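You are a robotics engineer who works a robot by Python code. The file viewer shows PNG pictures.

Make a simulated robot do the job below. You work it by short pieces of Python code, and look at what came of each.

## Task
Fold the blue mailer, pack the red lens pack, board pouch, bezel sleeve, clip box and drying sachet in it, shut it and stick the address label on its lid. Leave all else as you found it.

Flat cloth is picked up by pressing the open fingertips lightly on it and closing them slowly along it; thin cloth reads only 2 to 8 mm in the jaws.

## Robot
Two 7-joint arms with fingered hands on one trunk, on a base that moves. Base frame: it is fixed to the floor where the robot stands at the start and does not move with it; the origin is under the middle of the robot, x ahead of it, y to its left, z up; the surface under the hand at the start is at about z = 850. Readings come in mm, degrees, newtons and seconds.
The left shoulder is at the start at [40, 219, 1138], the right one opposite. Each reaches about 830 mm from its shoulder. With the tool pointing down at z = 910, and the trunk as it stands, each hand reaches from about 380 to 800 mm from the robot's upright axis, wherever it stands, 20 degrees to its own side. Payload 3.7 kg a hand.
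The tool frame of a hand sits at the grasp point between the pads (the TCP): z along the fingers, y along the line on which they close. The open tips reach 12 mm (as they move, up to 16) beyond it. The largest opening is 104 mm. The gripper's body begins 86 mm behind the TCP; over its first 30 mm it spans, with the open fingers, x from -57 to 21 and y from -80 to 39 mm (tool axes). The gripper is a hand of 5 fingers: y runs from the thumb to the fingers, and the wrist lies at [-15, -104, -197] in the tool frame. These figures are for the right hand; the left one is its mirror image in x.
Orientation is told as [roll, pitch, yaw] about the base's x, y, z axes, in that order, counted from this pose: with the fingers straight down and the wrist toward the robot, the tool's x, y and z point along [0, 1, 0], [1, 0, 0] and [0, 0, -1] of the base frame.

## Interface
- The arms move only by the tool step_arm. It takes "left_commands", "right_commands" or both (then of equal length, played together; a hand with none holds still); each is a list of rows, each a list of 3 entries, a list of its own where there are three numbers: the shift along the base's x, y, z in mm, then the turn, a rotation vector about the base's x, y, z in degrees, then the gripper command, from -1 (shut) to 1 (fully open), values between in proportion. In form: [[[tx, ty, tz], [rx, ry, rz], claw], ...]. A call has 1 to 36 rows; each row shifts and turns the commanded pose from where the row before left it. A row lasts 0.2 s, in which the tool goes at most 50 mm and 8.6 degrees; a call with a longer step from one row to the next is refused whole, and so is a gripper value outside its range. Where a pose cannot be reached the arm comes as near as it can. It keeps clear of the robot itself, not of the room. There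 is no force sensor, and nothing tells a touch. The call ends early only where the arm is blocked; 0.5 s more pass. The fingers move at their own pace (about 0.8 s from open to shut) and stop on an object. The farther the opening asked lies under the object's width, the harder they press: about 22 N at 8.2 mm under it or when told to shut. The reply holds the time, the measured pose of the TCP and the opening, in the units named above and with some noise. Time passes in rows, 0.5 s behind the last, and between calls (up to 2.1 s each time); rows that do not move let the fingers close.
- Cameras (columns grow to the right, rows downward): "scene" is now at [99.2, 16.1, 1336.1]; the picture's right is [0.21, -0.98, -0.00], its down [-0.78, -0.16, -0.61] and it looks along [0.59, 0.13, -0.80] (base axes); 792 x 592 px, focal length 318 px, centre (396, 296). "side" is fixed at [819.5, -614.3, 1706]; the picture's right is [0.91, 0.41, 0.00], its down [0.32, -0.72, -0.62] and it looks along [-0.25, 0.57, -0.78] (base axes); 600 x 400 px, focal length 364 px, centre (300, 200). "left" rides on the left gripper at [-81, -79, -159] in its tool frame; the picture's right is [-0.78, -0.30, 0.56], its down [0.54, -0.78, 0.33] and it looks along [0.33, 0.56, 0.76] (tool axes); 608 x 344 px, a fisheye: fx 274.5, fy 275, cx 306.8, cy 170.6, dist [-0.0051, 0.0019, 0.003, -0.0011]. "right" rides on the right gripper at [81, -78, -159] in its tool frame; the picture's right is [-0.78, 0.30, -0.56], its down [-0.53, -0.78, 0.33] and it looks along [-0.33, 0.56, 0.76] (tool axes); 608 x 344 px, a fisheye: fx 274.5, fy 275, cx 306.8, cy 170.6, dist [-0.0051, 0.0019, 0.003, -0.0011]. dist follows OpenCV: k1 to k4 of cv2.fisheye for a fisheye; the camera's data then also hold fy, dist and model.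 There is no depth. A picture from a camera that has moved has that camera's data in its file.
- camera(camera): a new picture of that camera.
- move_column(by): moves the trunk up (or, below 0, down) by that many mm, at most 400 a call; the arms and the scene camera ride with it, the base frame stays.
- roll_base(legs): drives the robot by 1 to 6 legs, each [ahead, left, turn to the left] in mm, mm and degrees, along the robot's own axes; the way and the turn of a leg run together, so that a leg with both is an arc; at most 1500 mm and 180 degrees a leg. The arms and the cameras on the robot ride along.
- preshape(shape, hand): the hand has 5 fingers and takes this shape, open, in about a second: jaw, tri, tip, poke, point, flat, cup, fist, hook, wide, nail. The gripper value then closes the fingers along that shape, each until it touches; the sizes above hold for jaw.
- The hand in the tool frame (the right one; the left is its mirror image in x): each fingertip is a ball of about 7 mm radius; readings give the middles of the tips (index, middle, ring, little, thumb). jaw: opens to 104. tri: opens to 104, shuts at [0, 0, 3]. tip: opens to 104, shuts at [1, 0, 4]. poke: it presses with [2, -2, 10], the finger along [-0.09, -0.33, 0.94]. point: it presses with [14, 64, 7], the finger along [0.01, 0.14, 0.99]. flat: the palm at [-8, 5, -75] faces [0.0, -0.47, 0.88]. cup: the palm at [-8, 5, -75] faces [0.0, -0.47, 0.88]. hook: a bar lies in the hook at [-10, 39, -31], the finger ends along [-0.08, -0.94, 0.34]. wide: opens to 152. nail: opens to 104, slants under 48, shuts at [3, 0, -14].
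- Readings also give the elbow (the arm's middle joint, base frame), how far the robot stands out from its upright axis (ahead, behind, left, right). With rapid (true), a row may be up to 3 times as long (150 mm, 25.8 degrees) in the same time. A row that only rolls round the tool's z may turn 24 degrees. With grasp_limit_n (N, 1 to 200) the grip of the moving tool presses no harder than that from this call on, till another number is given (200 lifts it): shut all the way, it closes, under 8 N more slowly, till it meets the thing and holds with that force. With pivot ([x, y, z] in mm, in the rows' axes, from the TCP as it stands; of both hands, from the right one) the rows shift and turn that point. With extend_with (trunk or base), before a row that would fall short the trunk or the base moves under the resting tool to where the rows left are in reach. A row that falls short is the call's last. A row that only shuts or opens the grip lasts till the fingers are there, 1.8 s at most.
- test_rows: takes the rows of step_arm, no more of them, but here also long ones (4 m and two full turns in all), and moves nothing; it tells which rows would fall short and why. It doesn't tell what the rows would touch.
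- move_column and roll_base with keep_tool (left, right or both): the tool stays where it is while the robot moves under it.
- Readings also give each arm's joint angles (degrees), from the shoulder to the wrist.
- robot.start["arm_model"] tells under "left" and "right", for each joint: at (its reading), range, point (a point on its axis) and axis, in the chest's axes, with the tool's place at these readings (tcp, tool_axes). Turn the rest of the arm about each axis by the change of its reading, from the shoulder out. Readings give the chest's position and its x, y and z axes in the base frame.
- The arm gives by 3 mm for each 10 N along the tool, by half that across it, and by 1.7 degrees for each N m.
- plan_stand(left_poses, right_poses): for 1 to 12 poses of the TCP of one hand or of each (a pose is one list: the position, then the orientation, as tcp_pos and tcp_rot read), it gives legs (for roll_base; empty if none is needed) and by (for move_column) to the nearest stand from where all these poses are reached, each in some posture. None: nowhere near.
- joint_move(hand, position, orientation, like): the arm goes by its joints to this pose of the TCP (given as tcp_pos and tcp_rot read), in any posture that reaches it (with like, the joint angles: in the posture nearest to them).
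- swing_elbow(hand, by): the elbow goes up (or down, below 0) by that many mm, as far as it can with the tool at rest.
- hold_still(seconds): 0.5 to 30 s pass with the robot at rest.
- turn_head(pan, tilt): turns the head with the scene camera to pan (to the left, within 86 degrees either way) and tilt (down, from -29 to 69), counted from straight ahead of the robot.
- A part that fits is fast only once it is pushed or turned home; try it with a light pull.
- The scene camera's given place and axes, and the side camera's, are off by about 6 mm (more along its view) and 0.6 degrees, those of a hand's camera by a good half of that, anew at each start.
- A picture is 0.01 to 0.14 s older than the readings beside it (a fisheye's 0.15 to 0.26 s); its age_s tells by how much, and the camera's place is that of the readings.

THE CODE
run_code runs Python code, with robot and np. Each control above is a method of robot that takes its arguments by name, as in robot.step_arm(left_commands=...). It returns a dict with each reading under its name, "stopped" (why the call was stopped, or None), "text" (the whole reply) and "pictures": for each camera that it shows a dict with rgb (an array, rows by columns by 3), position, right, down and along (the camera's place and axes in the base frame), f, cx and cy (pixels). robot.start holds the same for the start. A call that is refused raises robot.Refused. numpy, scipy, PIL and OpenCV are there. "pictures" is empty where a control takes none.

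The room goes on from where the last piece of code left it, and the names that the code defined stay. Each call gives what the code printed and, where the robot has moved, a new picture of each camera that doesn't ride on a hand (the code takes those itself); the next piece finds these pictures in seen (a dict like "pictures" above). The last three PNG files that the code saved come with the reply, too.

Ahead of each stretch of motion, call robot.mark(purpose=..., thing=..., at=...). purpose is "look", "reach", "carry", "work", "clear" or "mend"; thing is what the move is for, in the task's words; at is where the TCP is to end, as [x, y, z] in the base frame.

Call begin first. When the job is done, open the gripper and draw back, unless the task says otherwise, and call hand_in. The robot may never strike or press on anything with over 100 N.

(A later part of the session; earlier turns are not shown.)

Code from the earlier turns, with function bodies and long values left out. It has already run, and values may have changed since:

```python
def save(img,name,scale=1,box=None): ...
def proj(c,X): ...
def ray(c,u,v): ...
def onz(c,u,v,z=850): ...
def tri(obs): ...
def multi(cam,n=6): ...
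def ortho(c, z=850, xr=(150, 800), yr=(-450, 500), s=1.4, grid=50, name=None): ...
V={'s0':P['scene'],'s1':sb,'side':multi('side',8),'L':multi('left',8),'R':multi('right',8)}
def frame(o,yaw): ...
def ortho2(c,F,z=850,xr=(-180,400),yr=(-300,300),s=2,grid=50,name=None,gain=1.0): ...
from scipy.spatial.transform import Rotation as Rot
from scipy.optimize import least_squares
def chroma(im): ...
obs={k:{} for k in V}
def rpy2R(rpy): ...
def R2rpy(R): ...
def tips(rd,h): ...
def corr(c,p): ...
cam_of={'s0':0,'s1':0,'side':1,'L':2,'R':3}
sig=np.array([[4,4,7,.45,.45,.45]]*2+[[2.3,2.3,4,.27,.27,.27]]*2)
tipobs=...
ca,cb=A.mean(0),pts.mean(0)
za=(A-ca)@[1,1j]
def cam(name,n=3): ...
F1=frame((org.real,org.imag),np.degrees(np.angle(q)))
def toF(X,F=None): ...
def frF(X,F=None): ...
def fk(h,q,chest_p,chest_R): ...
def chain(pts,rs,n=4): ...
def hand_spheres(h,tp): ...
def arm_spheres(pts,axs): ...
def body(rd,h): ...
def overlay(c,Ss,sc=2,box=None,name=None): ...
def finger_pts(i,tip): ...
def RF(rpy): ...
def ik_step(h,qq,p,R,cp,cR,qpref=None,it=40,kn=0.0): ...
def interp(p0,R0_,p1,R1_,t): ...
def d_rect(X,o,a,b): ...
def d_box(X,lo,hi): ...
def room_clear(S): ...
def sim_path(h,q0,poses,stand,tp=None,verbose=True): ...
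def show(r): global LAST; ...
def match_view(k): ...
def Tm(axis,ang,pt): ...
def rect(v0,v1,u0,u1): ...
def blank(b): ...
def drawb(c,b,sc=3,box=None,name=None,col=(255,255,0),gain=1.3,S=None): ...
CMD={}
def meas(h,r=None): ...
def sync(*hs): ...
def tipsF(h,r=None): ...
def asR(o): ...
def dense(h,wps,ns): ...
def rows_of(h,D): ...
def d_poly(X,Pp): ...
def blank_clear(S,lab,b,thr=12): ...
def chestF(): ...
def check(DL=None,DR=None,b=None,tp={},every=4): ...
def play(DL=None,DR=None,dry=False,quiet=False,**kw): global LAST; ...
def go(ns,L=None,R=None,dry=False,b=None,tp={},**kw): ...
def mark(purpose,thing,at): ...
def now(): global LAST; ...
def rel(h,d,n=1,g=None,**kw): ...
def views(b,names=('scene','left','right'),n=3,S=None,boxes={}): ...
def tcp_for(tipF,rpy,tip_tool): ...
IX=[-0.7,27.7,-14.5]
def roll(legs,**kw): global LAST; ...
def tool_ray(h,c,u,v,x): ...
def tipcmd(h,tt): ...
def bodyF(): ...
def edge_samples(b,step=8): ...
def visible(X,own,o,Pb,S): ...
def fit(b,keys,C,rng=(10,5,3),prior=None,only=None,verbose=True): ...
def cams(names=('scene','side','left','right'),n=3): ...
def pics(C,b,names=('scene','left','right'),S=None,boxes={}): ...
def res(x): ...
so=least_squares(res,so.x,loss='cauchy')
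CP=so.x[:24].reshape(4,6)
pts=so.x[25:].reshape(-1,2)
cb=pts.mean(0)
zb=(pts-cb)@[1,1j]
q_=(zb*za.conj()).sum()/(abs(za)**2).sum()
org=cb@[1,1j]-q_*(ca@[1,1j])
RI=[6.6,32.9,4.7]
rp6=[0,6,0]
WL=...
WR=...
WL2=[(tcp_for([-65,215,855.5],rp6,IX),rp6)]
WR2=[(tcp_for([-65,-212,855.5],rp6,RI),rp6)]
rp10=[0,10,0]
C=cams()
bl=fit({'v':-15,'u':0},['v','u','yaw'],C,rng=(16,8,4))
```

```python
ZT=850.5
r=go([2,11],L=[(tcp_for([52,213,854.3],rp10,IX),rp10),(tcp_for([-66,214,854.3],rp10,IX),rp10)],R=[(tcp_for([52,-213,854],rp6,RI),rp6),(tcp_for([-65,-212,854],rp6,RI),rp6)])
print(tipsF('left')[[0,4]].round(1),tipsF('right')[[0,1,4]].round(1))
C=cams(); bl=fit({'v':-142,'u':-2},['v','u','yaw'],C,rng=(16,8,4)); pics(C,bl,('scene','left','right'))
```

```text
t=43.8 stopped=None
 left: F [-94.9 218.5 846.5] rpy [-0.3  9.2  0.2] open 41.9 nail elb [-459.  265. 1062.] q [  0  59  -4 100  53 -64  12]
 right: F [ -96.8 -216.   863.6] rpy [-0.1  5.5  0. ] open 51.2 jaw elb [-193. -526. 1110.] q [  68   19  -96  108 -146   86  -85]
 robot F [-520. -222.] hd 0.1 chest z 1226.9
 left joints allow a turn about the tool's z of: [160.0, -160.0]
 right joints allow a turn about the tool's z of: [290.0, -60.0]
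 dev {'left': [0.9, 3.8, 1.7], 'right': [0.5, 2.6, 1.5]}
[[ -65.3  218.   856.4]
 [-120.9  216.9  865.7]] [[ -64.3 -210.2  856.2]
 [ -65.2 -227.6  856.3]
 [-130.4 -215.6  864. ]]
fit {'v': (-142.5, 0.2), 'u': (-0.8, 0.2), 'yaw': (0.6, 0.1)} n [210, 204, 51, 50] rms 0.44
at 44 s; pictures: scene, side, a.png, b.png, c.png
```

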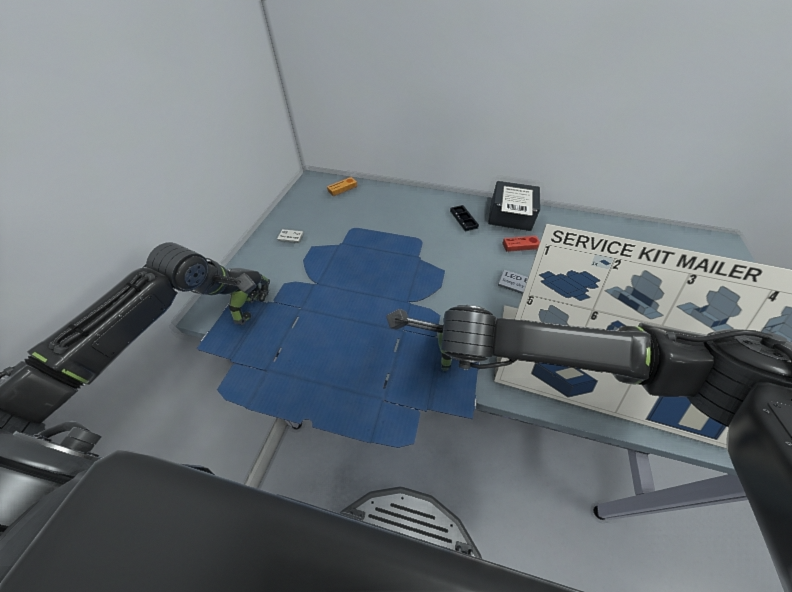

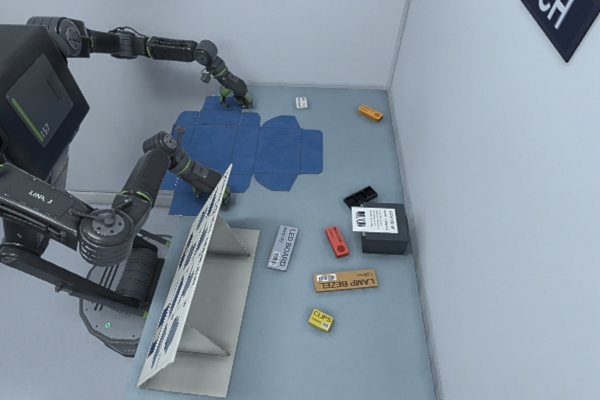

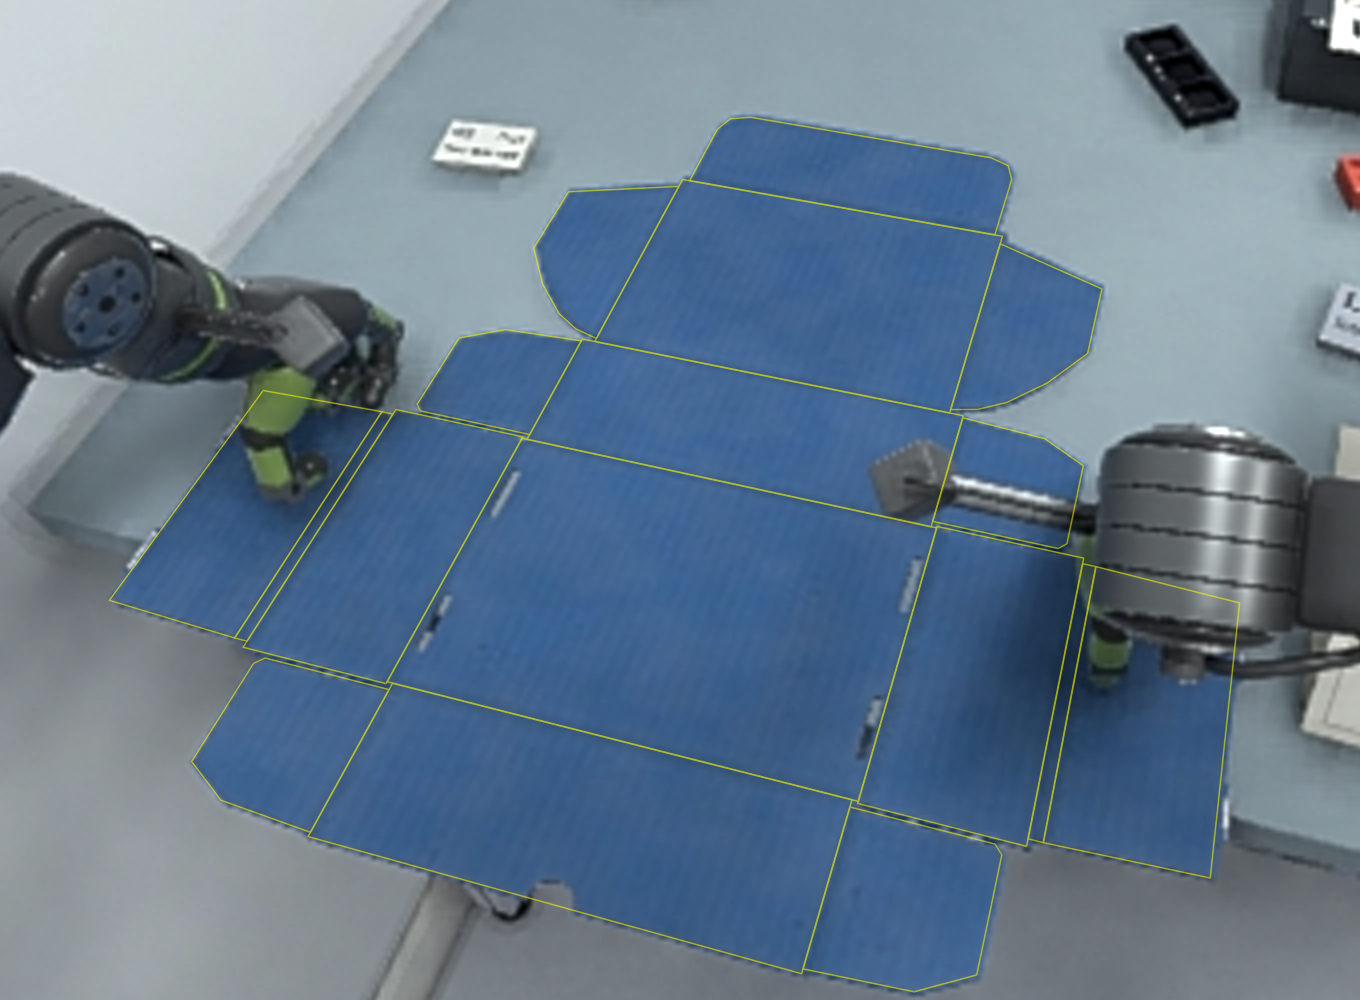

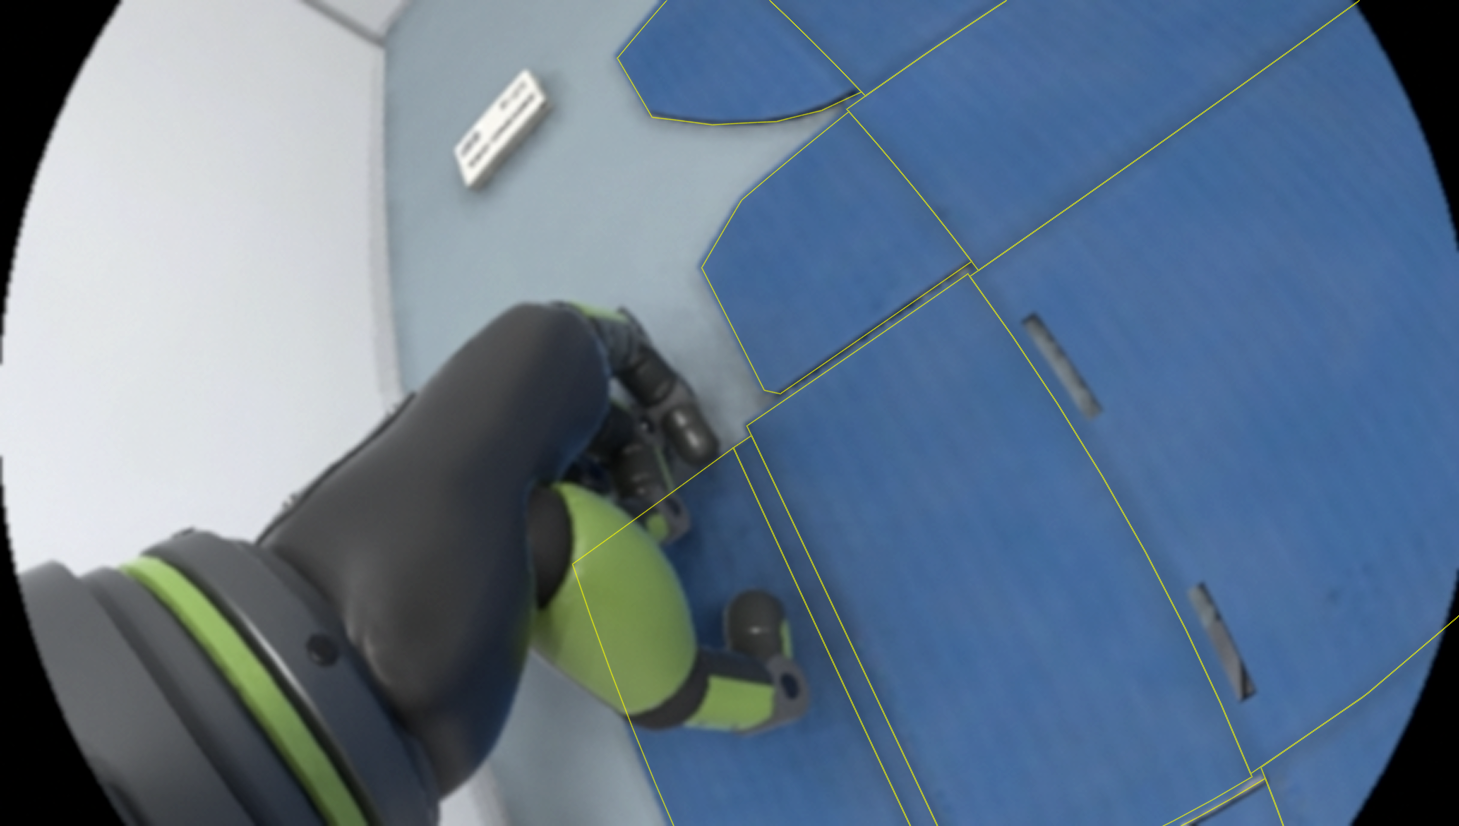

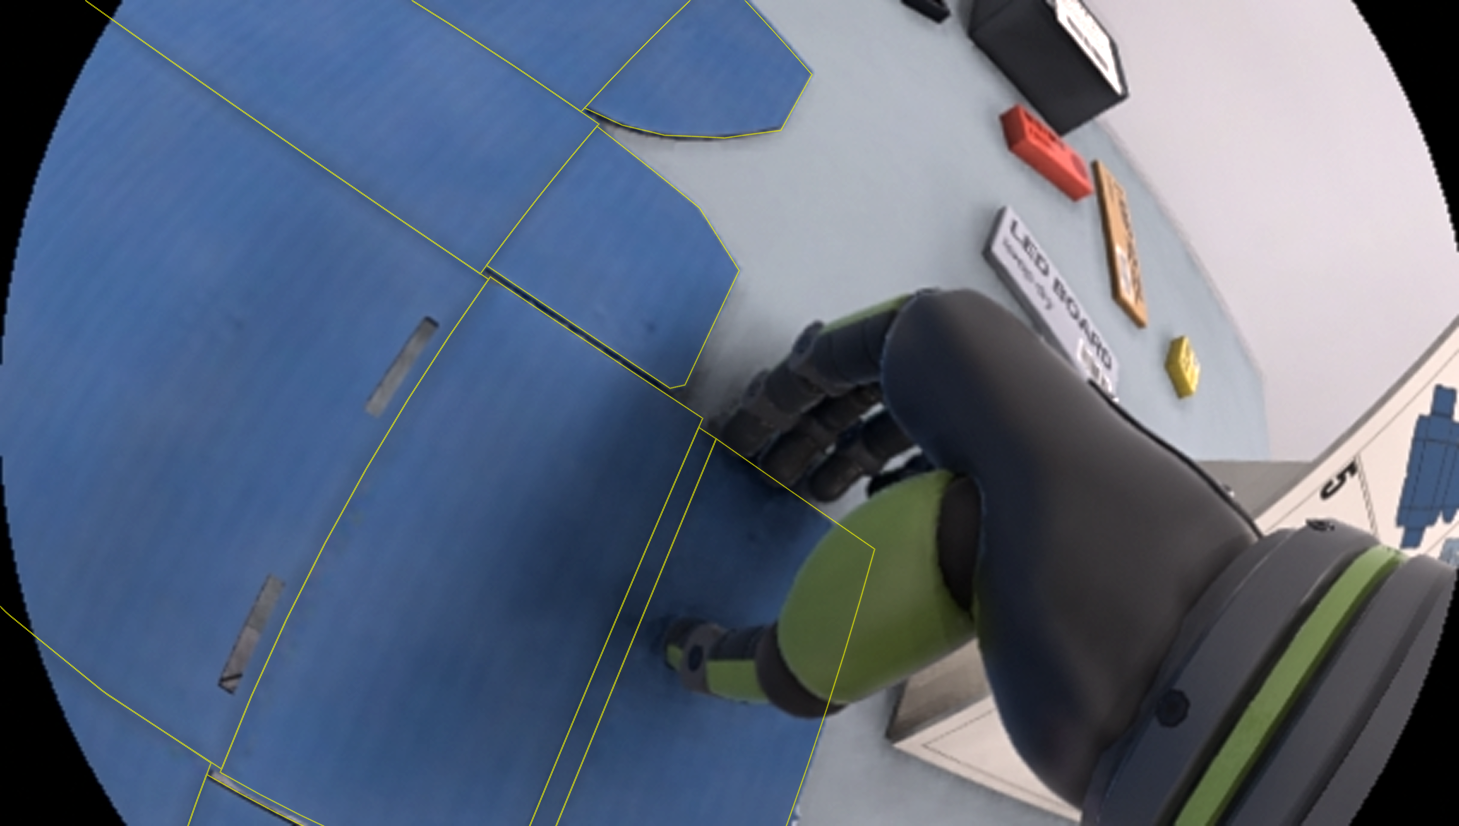

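```python
RT=[0.1,-42.5,3.0]; RI7=[6.4,42,4.5]
EDGE=np.array([-179.5,0,850.5])
def Ry(a): return Rot.from_euler('y',a,degrees=True).as_matrix()
def seesaw(a,p0=-4,zc=859.5):
    t=np.array([-209,-35,zc]); t=Ry(-a)@(t-EDGE)+EDGE; return (tcp_for(t,[0,p0-a,0],RT),[0,p0-a,0])
rp15=[0,15,0]
WR=[(CMD['right'][0]+[4,0,22],),(seesaw(0)[0]+[0,-10,18],[0,-4,0],0.35),seesaw(0),seesaw(7),seesaw(15)]
WL=[(CMD['left'][0]+[6,2,22],),(tcp_for([60,190,960],rp15,IX),rp15),(tcp_for([115,160,985],rp15,IX),rp15),(tcp_for([140,145,985],rp15,IX),rp15),(tcp_for([148,142,980],rp15,IX),rp15)]
go([2,6,3,4,4],L=WL,R=WR,dry=True)
```

```text
check {'ltable': (6, 0), 'rtable': (5, 10), 'hands': (51, 10)} {'left': [65, 30, -31, 49, 42, -84, 1], 'right': [69, -23, -117, 89, -157, 103, -57]}
 max step {'left_commands': (30, np.float64(0.8)), 'right_commands': (45, np.float64(2.0))}
 test: ['every row is in reach']
at 44 s; pictures: scene, side
```

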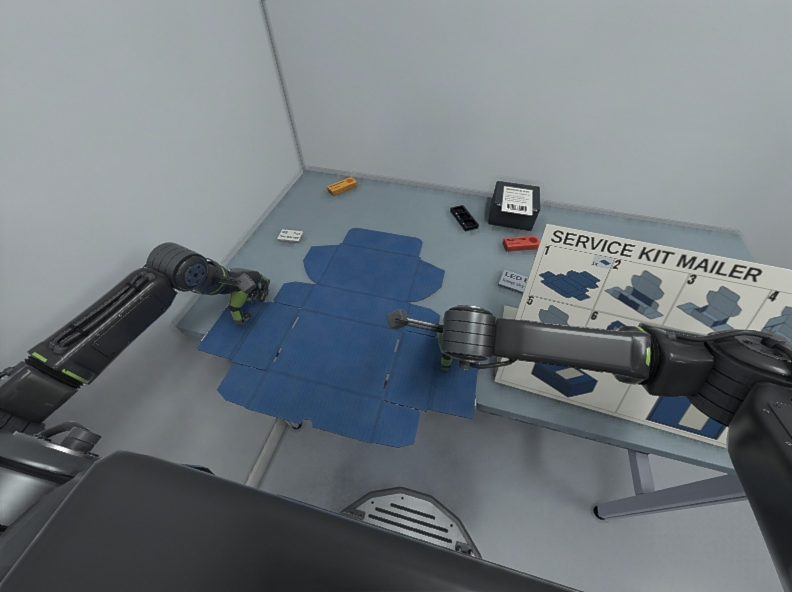

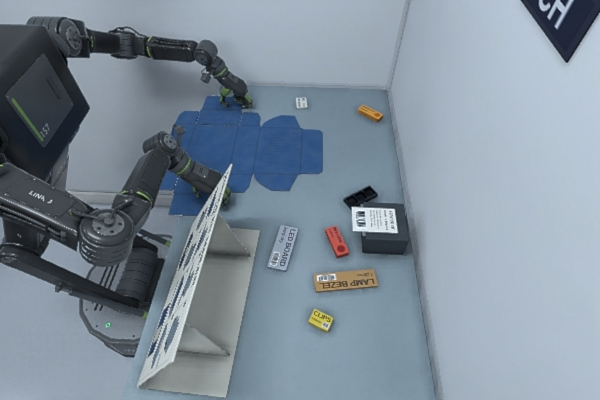

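```python
def seesaw(a,p0=-4,zc=859.5):
    t=np.array([-209,-55,zc]); t=Ry(-a)@(t-EDGE)+EDGE; return (tcp_for(t,[0,p0-a,0],RT),[0,p0-a,0])
WR=[(CMD['right'][0]+[4,0,22],),(seesaw(0)[0]+[0,-10,18],[0,-4,0],0.35),seesaw(0),seesaw(7),seesaw(15)]
mark("work","blue mailer back wall",WR[-1][0])
r=go([2,6,3,4,4],L=WL,R=WR)
print(tipsF('left')[[0,4]].round(1),tipsF('right')[[0,1,4]].round(1),r['right_fingertips'])
_blank0=blank
def blank(b):
    Pb=_blank0(b); a=b.get('tilt',0.)
    if a==0: return Pb
    return {k:(v-EDGE)@Ry(-a).T+EDGE for k,v in Pb.items()}
C=cams(); pics(C,{**bl,'tilt':14,'B':-5,'lid':-3},('scene','side','left'))
```

```text
t=48.1 stopped=None
 left: F [117.1 145.4 973.9] rpy [-0.3 15.  -0.2] open 41.6 nail elb [-221.  150. 1121.] q [ 65  30 -30  51  42 -85   1]
 right: F [-171.8  -54.6  868.8] rpy [ -0.1 -18.9   0.4] open 68.6 jaw elb [-214. -327. 1094.] q [  65  -18 -114   94 -164  106  -62]
 robot F [-520. -222.] hd 0.1 chest z 1225.2
 left joints allow a turn about the tool's z of: [30.0, -70.0]
 right joints allow a turn about the tool's z of: [10.0, -110.0]
 dev {'left': [-0.4, 2.7, 0.7], 'right': [-0.7, 0.5, 0.6]}
[[147.6 144.7 980.7]
 [ 93.2 144.  995.6]] [[-130.5  -47.5  878.2]
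 [-130.9  -64.9  878.9]
 [-212.8  -53.8  851.7]] [[6.8, 42.1, 4.5], [-10.6, 41.9, 3.7], [-27.0, 43.5, -1.0], [-41.9, 41.2, -11.9], [1.1, -44.4, 2.9]]
at 48 s; pictures: scene, side, a.png, b.png, c.png
```

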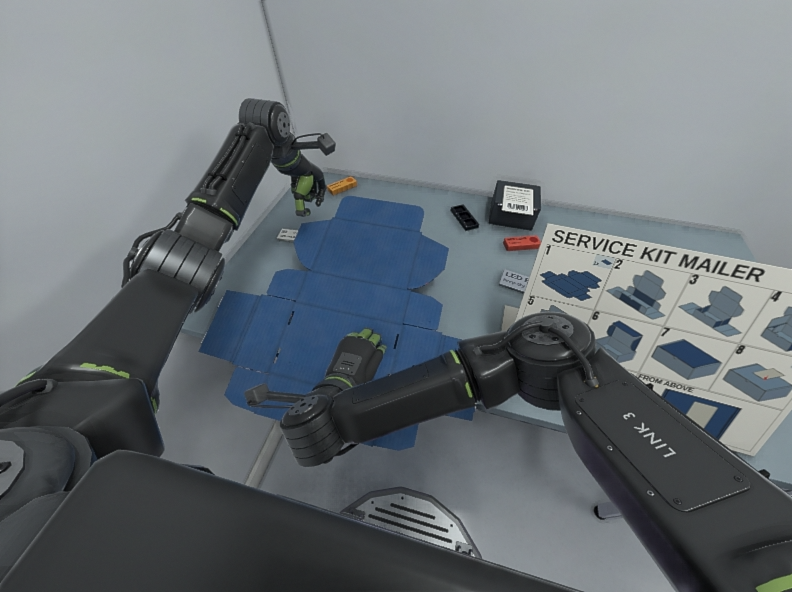

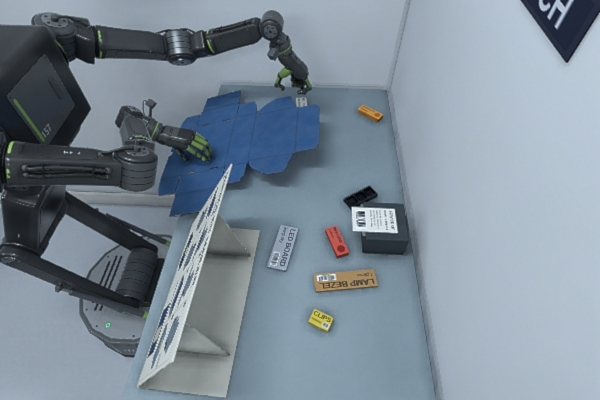

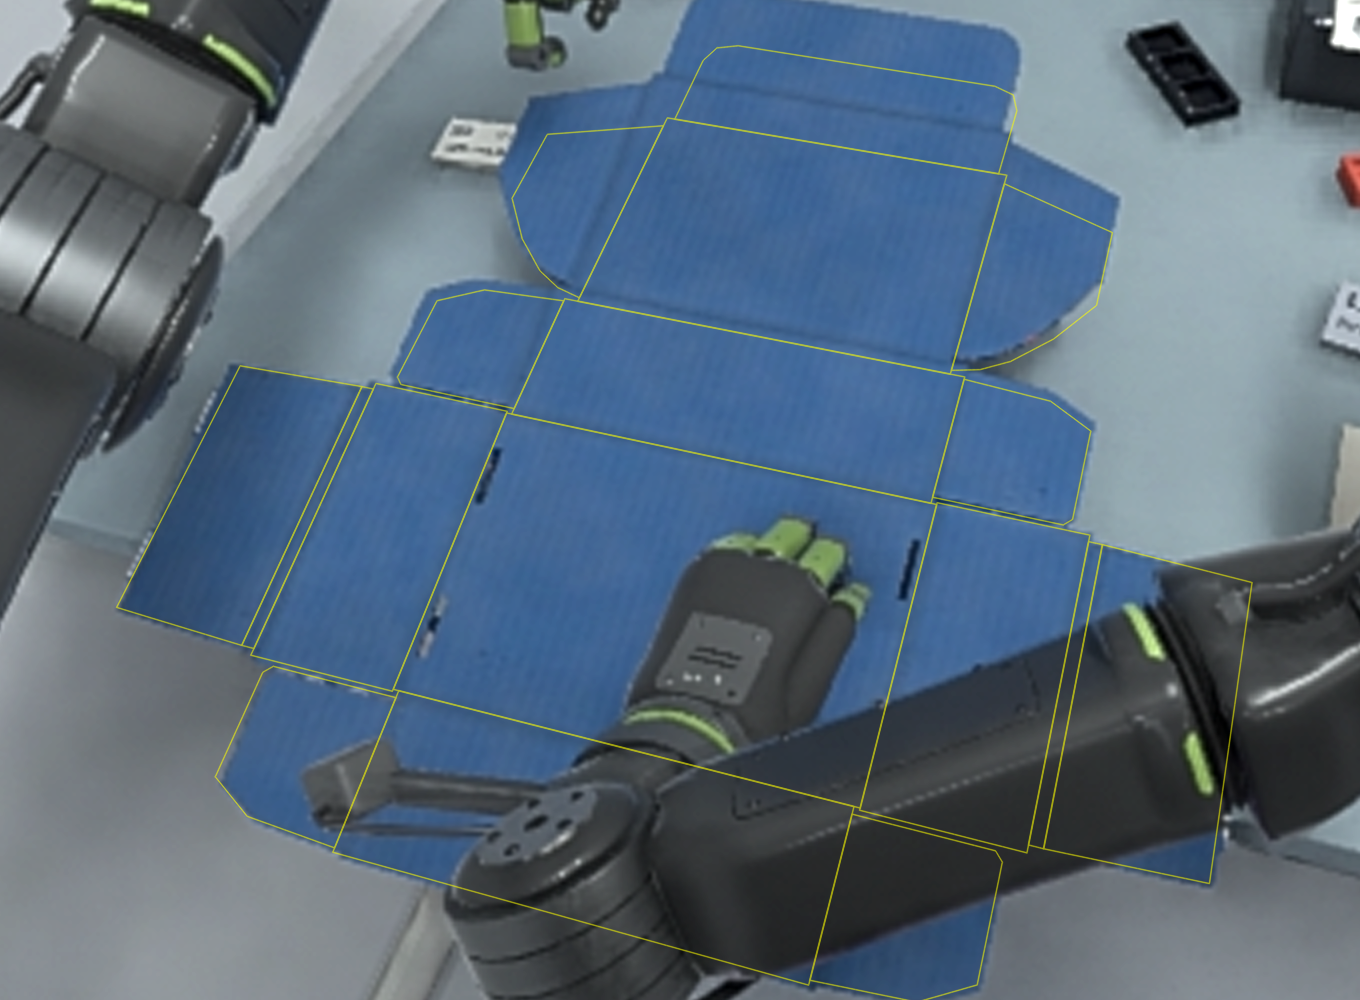

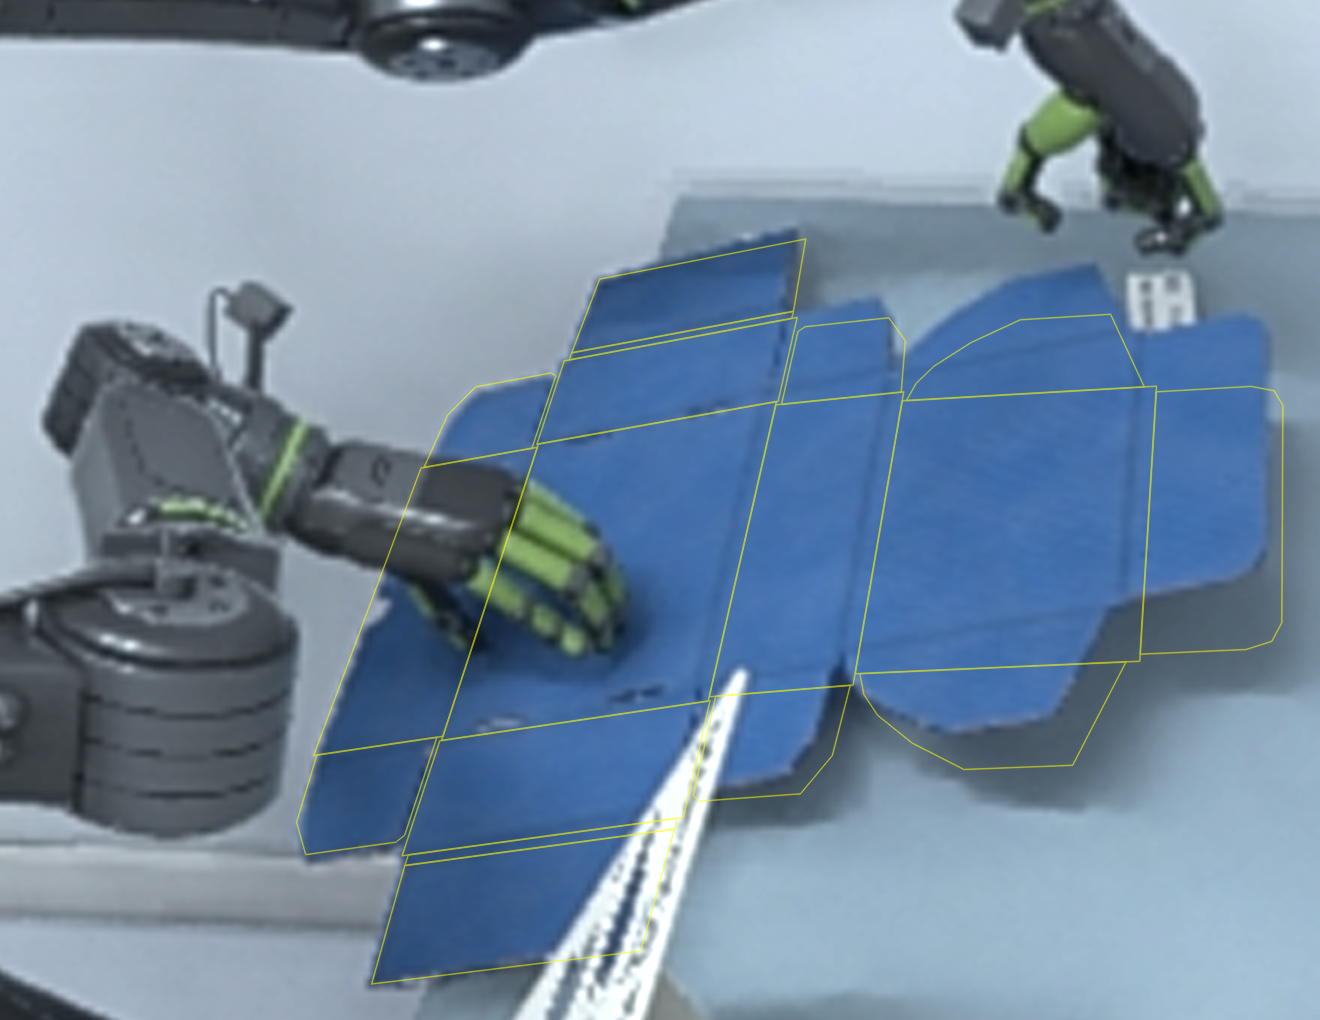

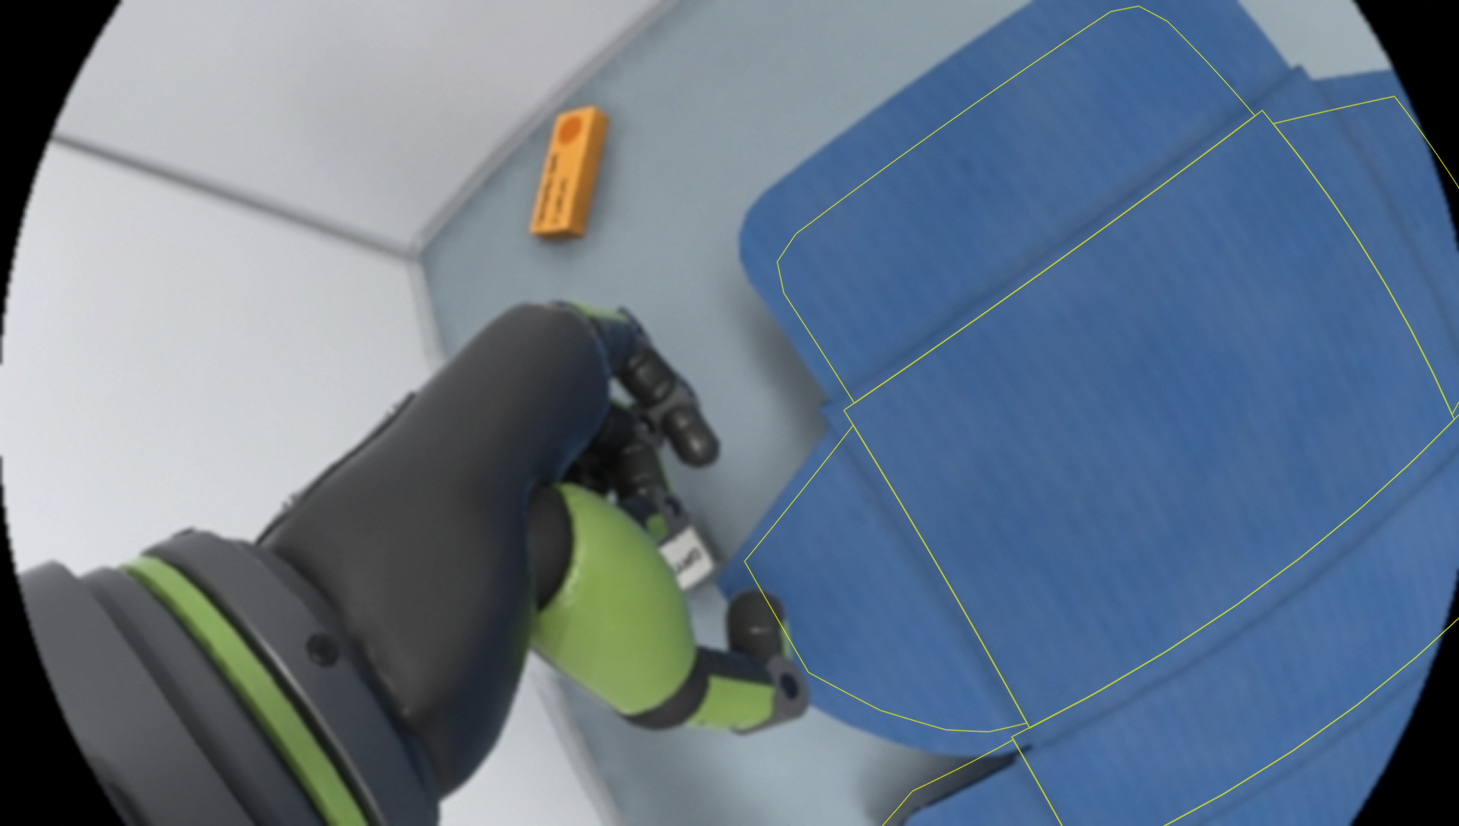

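```python
bt=fit({**bl,'tilt':16,'B':-0.5},['v','u','yaw','tilt','B','lid'],C,rng=(14,8,4,3))
print(blank(bt)['wL'].round(1))
pics(C,bt,('side','left'))
```

```text
fit {'v': (-143.3, 0.2), 'u': (-1.3, 0.3), 'yaw': (0.5, 0.1), 'tilt': (16.8, 0.3), 'B': (0.5, 1.0), 'lid': (-1.4, 0.9)} n [171, 265, 49, 59] rms 0.5
[[  3.1 109.1 907.3]
 [  6.8 124.1 908.4]
 [ 15.4 139.2 910.8]
 [ 34.4 159.3 916.3]
 [ 61.2 178.6 923.9]
 [113.1 179.1 938.7]
 [135.8 110.3 945.1]]
at 48 s; pictures: a.png, b.png
```

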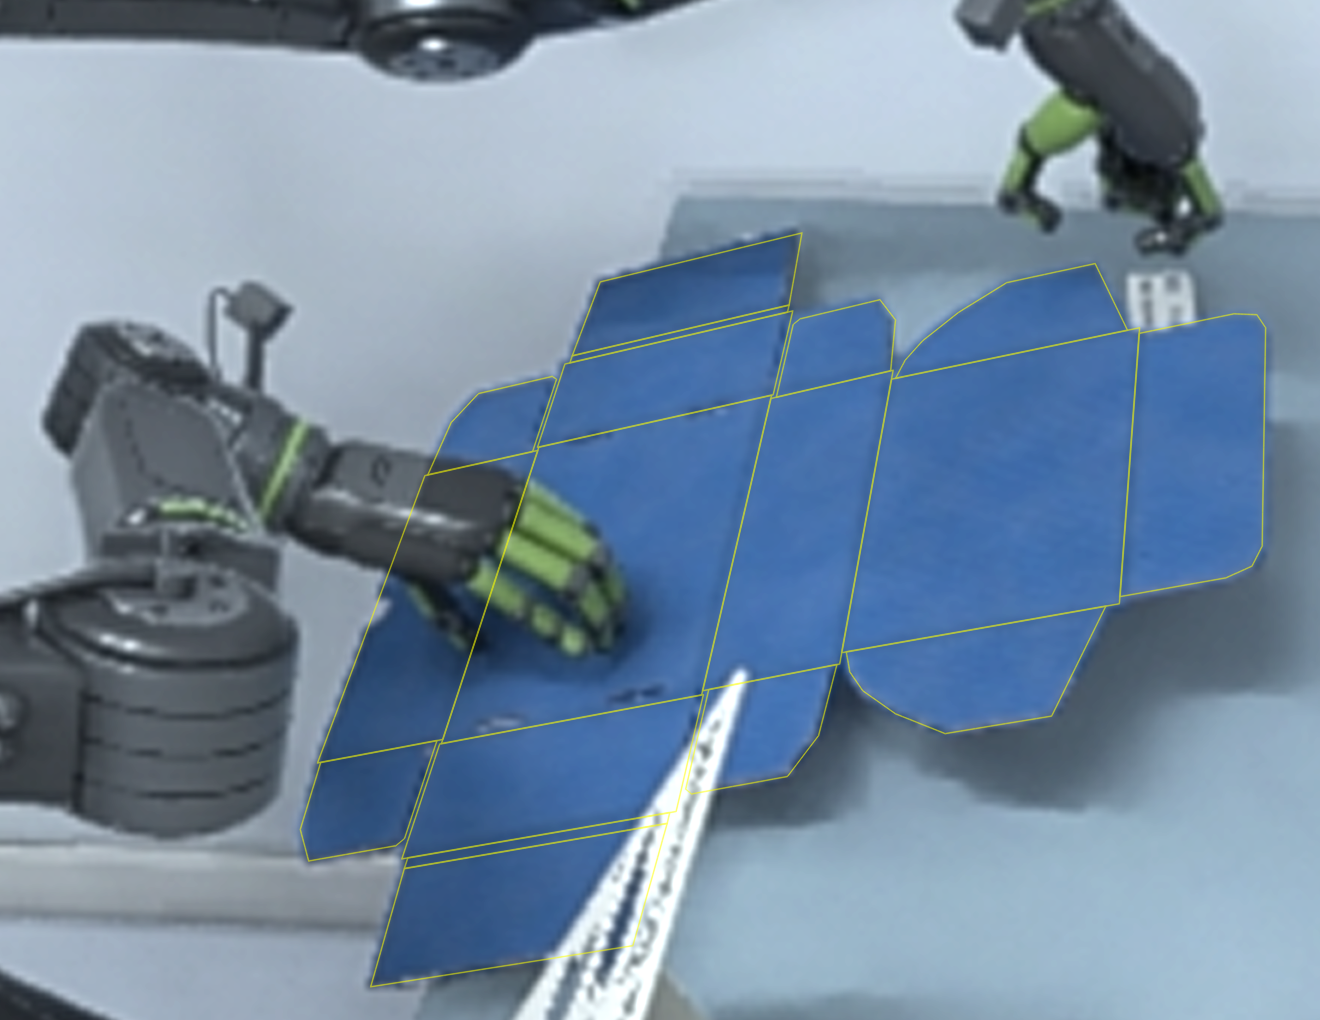

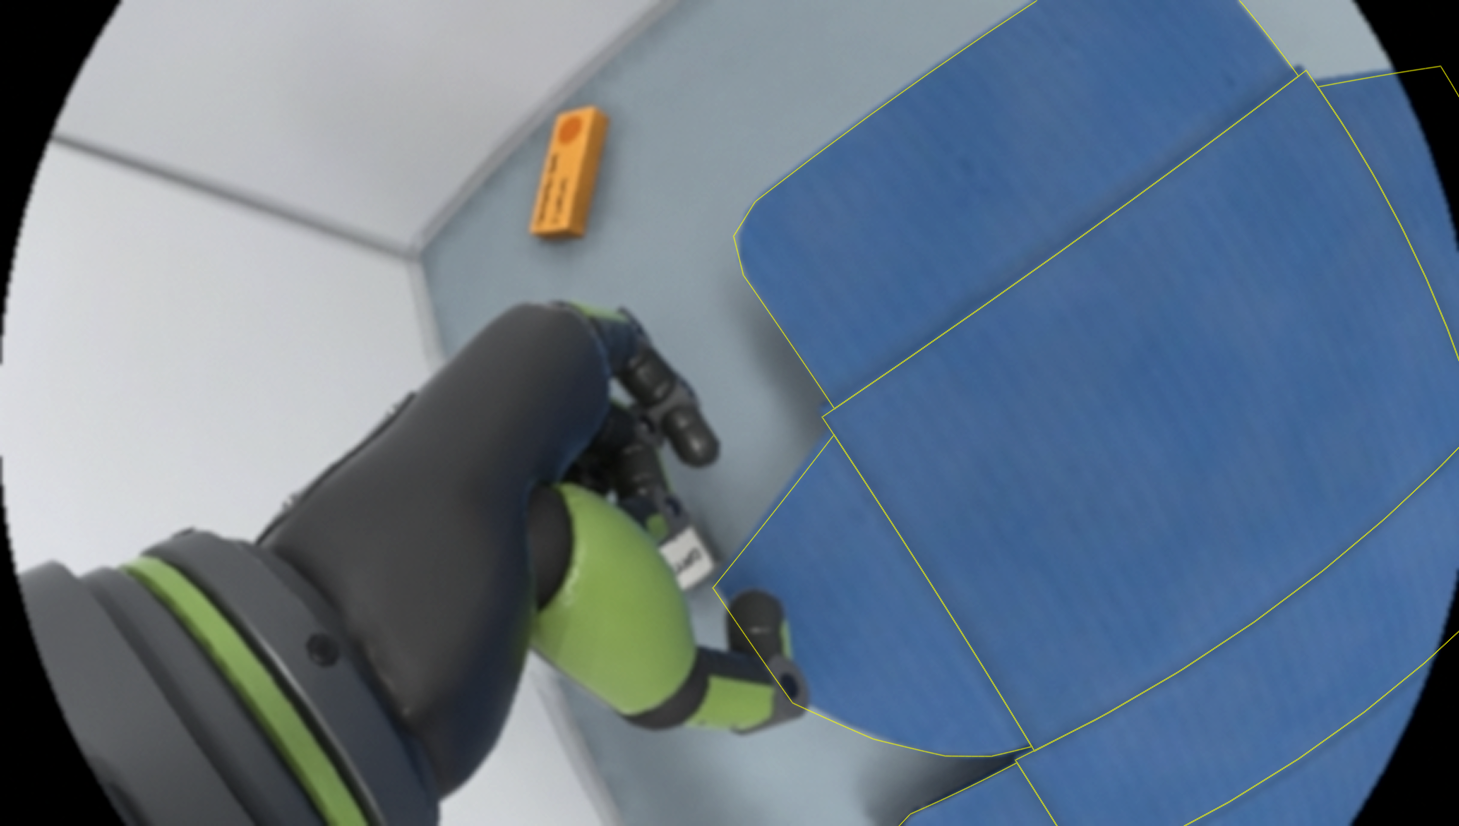

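```python
print('mid DIP',tool_ray('left',C['left'],676/2.4,513/2.4,2).round(1))
def sail_pt(b,r,n,u):
    # point at r along the back wall/lid from the back crease, n in front of (inside) its plane
    Pb=blank({**b,'lid':0})['B']; o=(Pb[0]+Pb[3])/2; e=(Pb[1]-Pb[0])/77; eu=(Pb[3]-Pb[0])/234
    return o+e*r+eu*u+np.cross(e,eu)*n
IX7=[-1,42,4]
rp20=[8,20,0]; print(RF(rp20).round(2))
rp20=[-8,20,0]; print(RF(rp20).round(2))
bt['B']=-0.3
tgt=sail_pt(bt,228,-6,133); print(tgt)
WL=[(tcp_for(tgt+[2,0,22],rp20,IX7),rp20,0.35),(tcp_for(tgt,rp20,IX7),rp20,0.35)]
go([4,3],L=WL,dry=True,b=bt,tp={'left':[IX7,[9.7,-4.7,-47],[25,-7,-55],[36,-8,-62],[-1,-43,3]]})
```

```text
mid DIP [  2.    5.  -23.9]
[[ 0.05  0.94 -0.34]
 [ 0.99  0.    0.14]
 [ 0.13 -0.34 -0.93]]
[[-0.05  0.94 -0.34]
 [ 0.99 -0.   -0.14]
 [-0.13 -0.34 -0.93]]
[147.2936759  134.3518644  942.69497367]
  row 6 left {'wL': (9, 'f0')}
 check {} {'left': [67, 28, -28, 41, 45, -86, -1], 'right': [65, -17, -114, 94, -164, 106, -62]}
 max step {'left_commands': (11, np.float64(2.4))}
 test: ['every row is in reach']
at 48 s; pictures: scene, side
```

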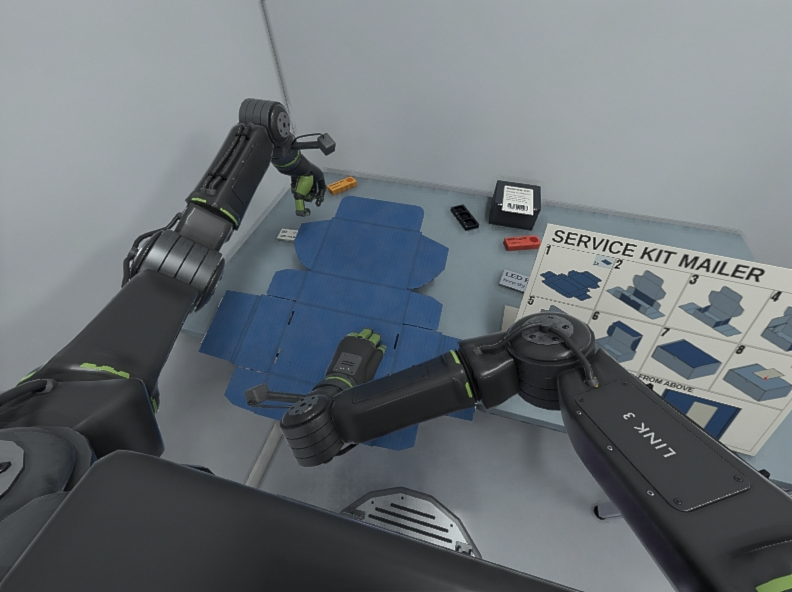

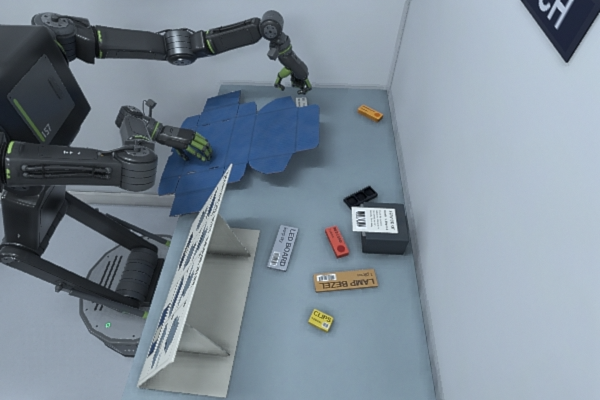

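```python
mark("reach","blue mailer back wall",WL[-1][0])
r=go([4,3],L=WL)
print(r['left_fingertips'],tipsF('left')[[0,4]].round(1))
C=cams(); bt=fit(bt,['v','u','yaw','tilt','lid'],C,rng=(5,3)); pics(C,bt,('side','left'))
```

```text
t=50.0 stopped=None
 left: F [107.1 139.1 960.7] rpy [-8.2 20.2 -0.2] open 70.7 nail elb [-213.  138. 1132.] q [ 67  28 -28  42  46 -87  -1]
 right: F [-171.9  -54.2  868.9] rpy [ -0.  -18.9   0.3] open 68.6 jaw elb [-214. -327. 1094.] q [  65  -18 -114   94 -164  106  -62]
 robot F [-520. -222.] hd 0.1 chest z 1225.2
 left joints allow a turn about the tool's z of: [20.0, -60.0]
 dev {'left': [-2.0, 3.2, 0.0], 'right': [-0.8, 0.9, 0.7]}
[[0.8, 42.6, 2.9], [9.7, -4.7, -47.2], [24.8, -7.1, -54.8], [36.1, -8.1, -62.1], [0.1, -42.3, 2.1]] [[146.1 139.4 943.2]
 [ 66.7 139.1 973.3]]
fit {'v': (-143.3, 0.2), 'u': (-1.5, 0.3), 'yaw': (0.5, 0.1), 'tilt': (16.9, 0.2), 'lid': (-1.8, 0.4)} n [161, 260, 61, 58] rms 0.56
at 50 s; pictures: scene, side, a.png, b.png
```

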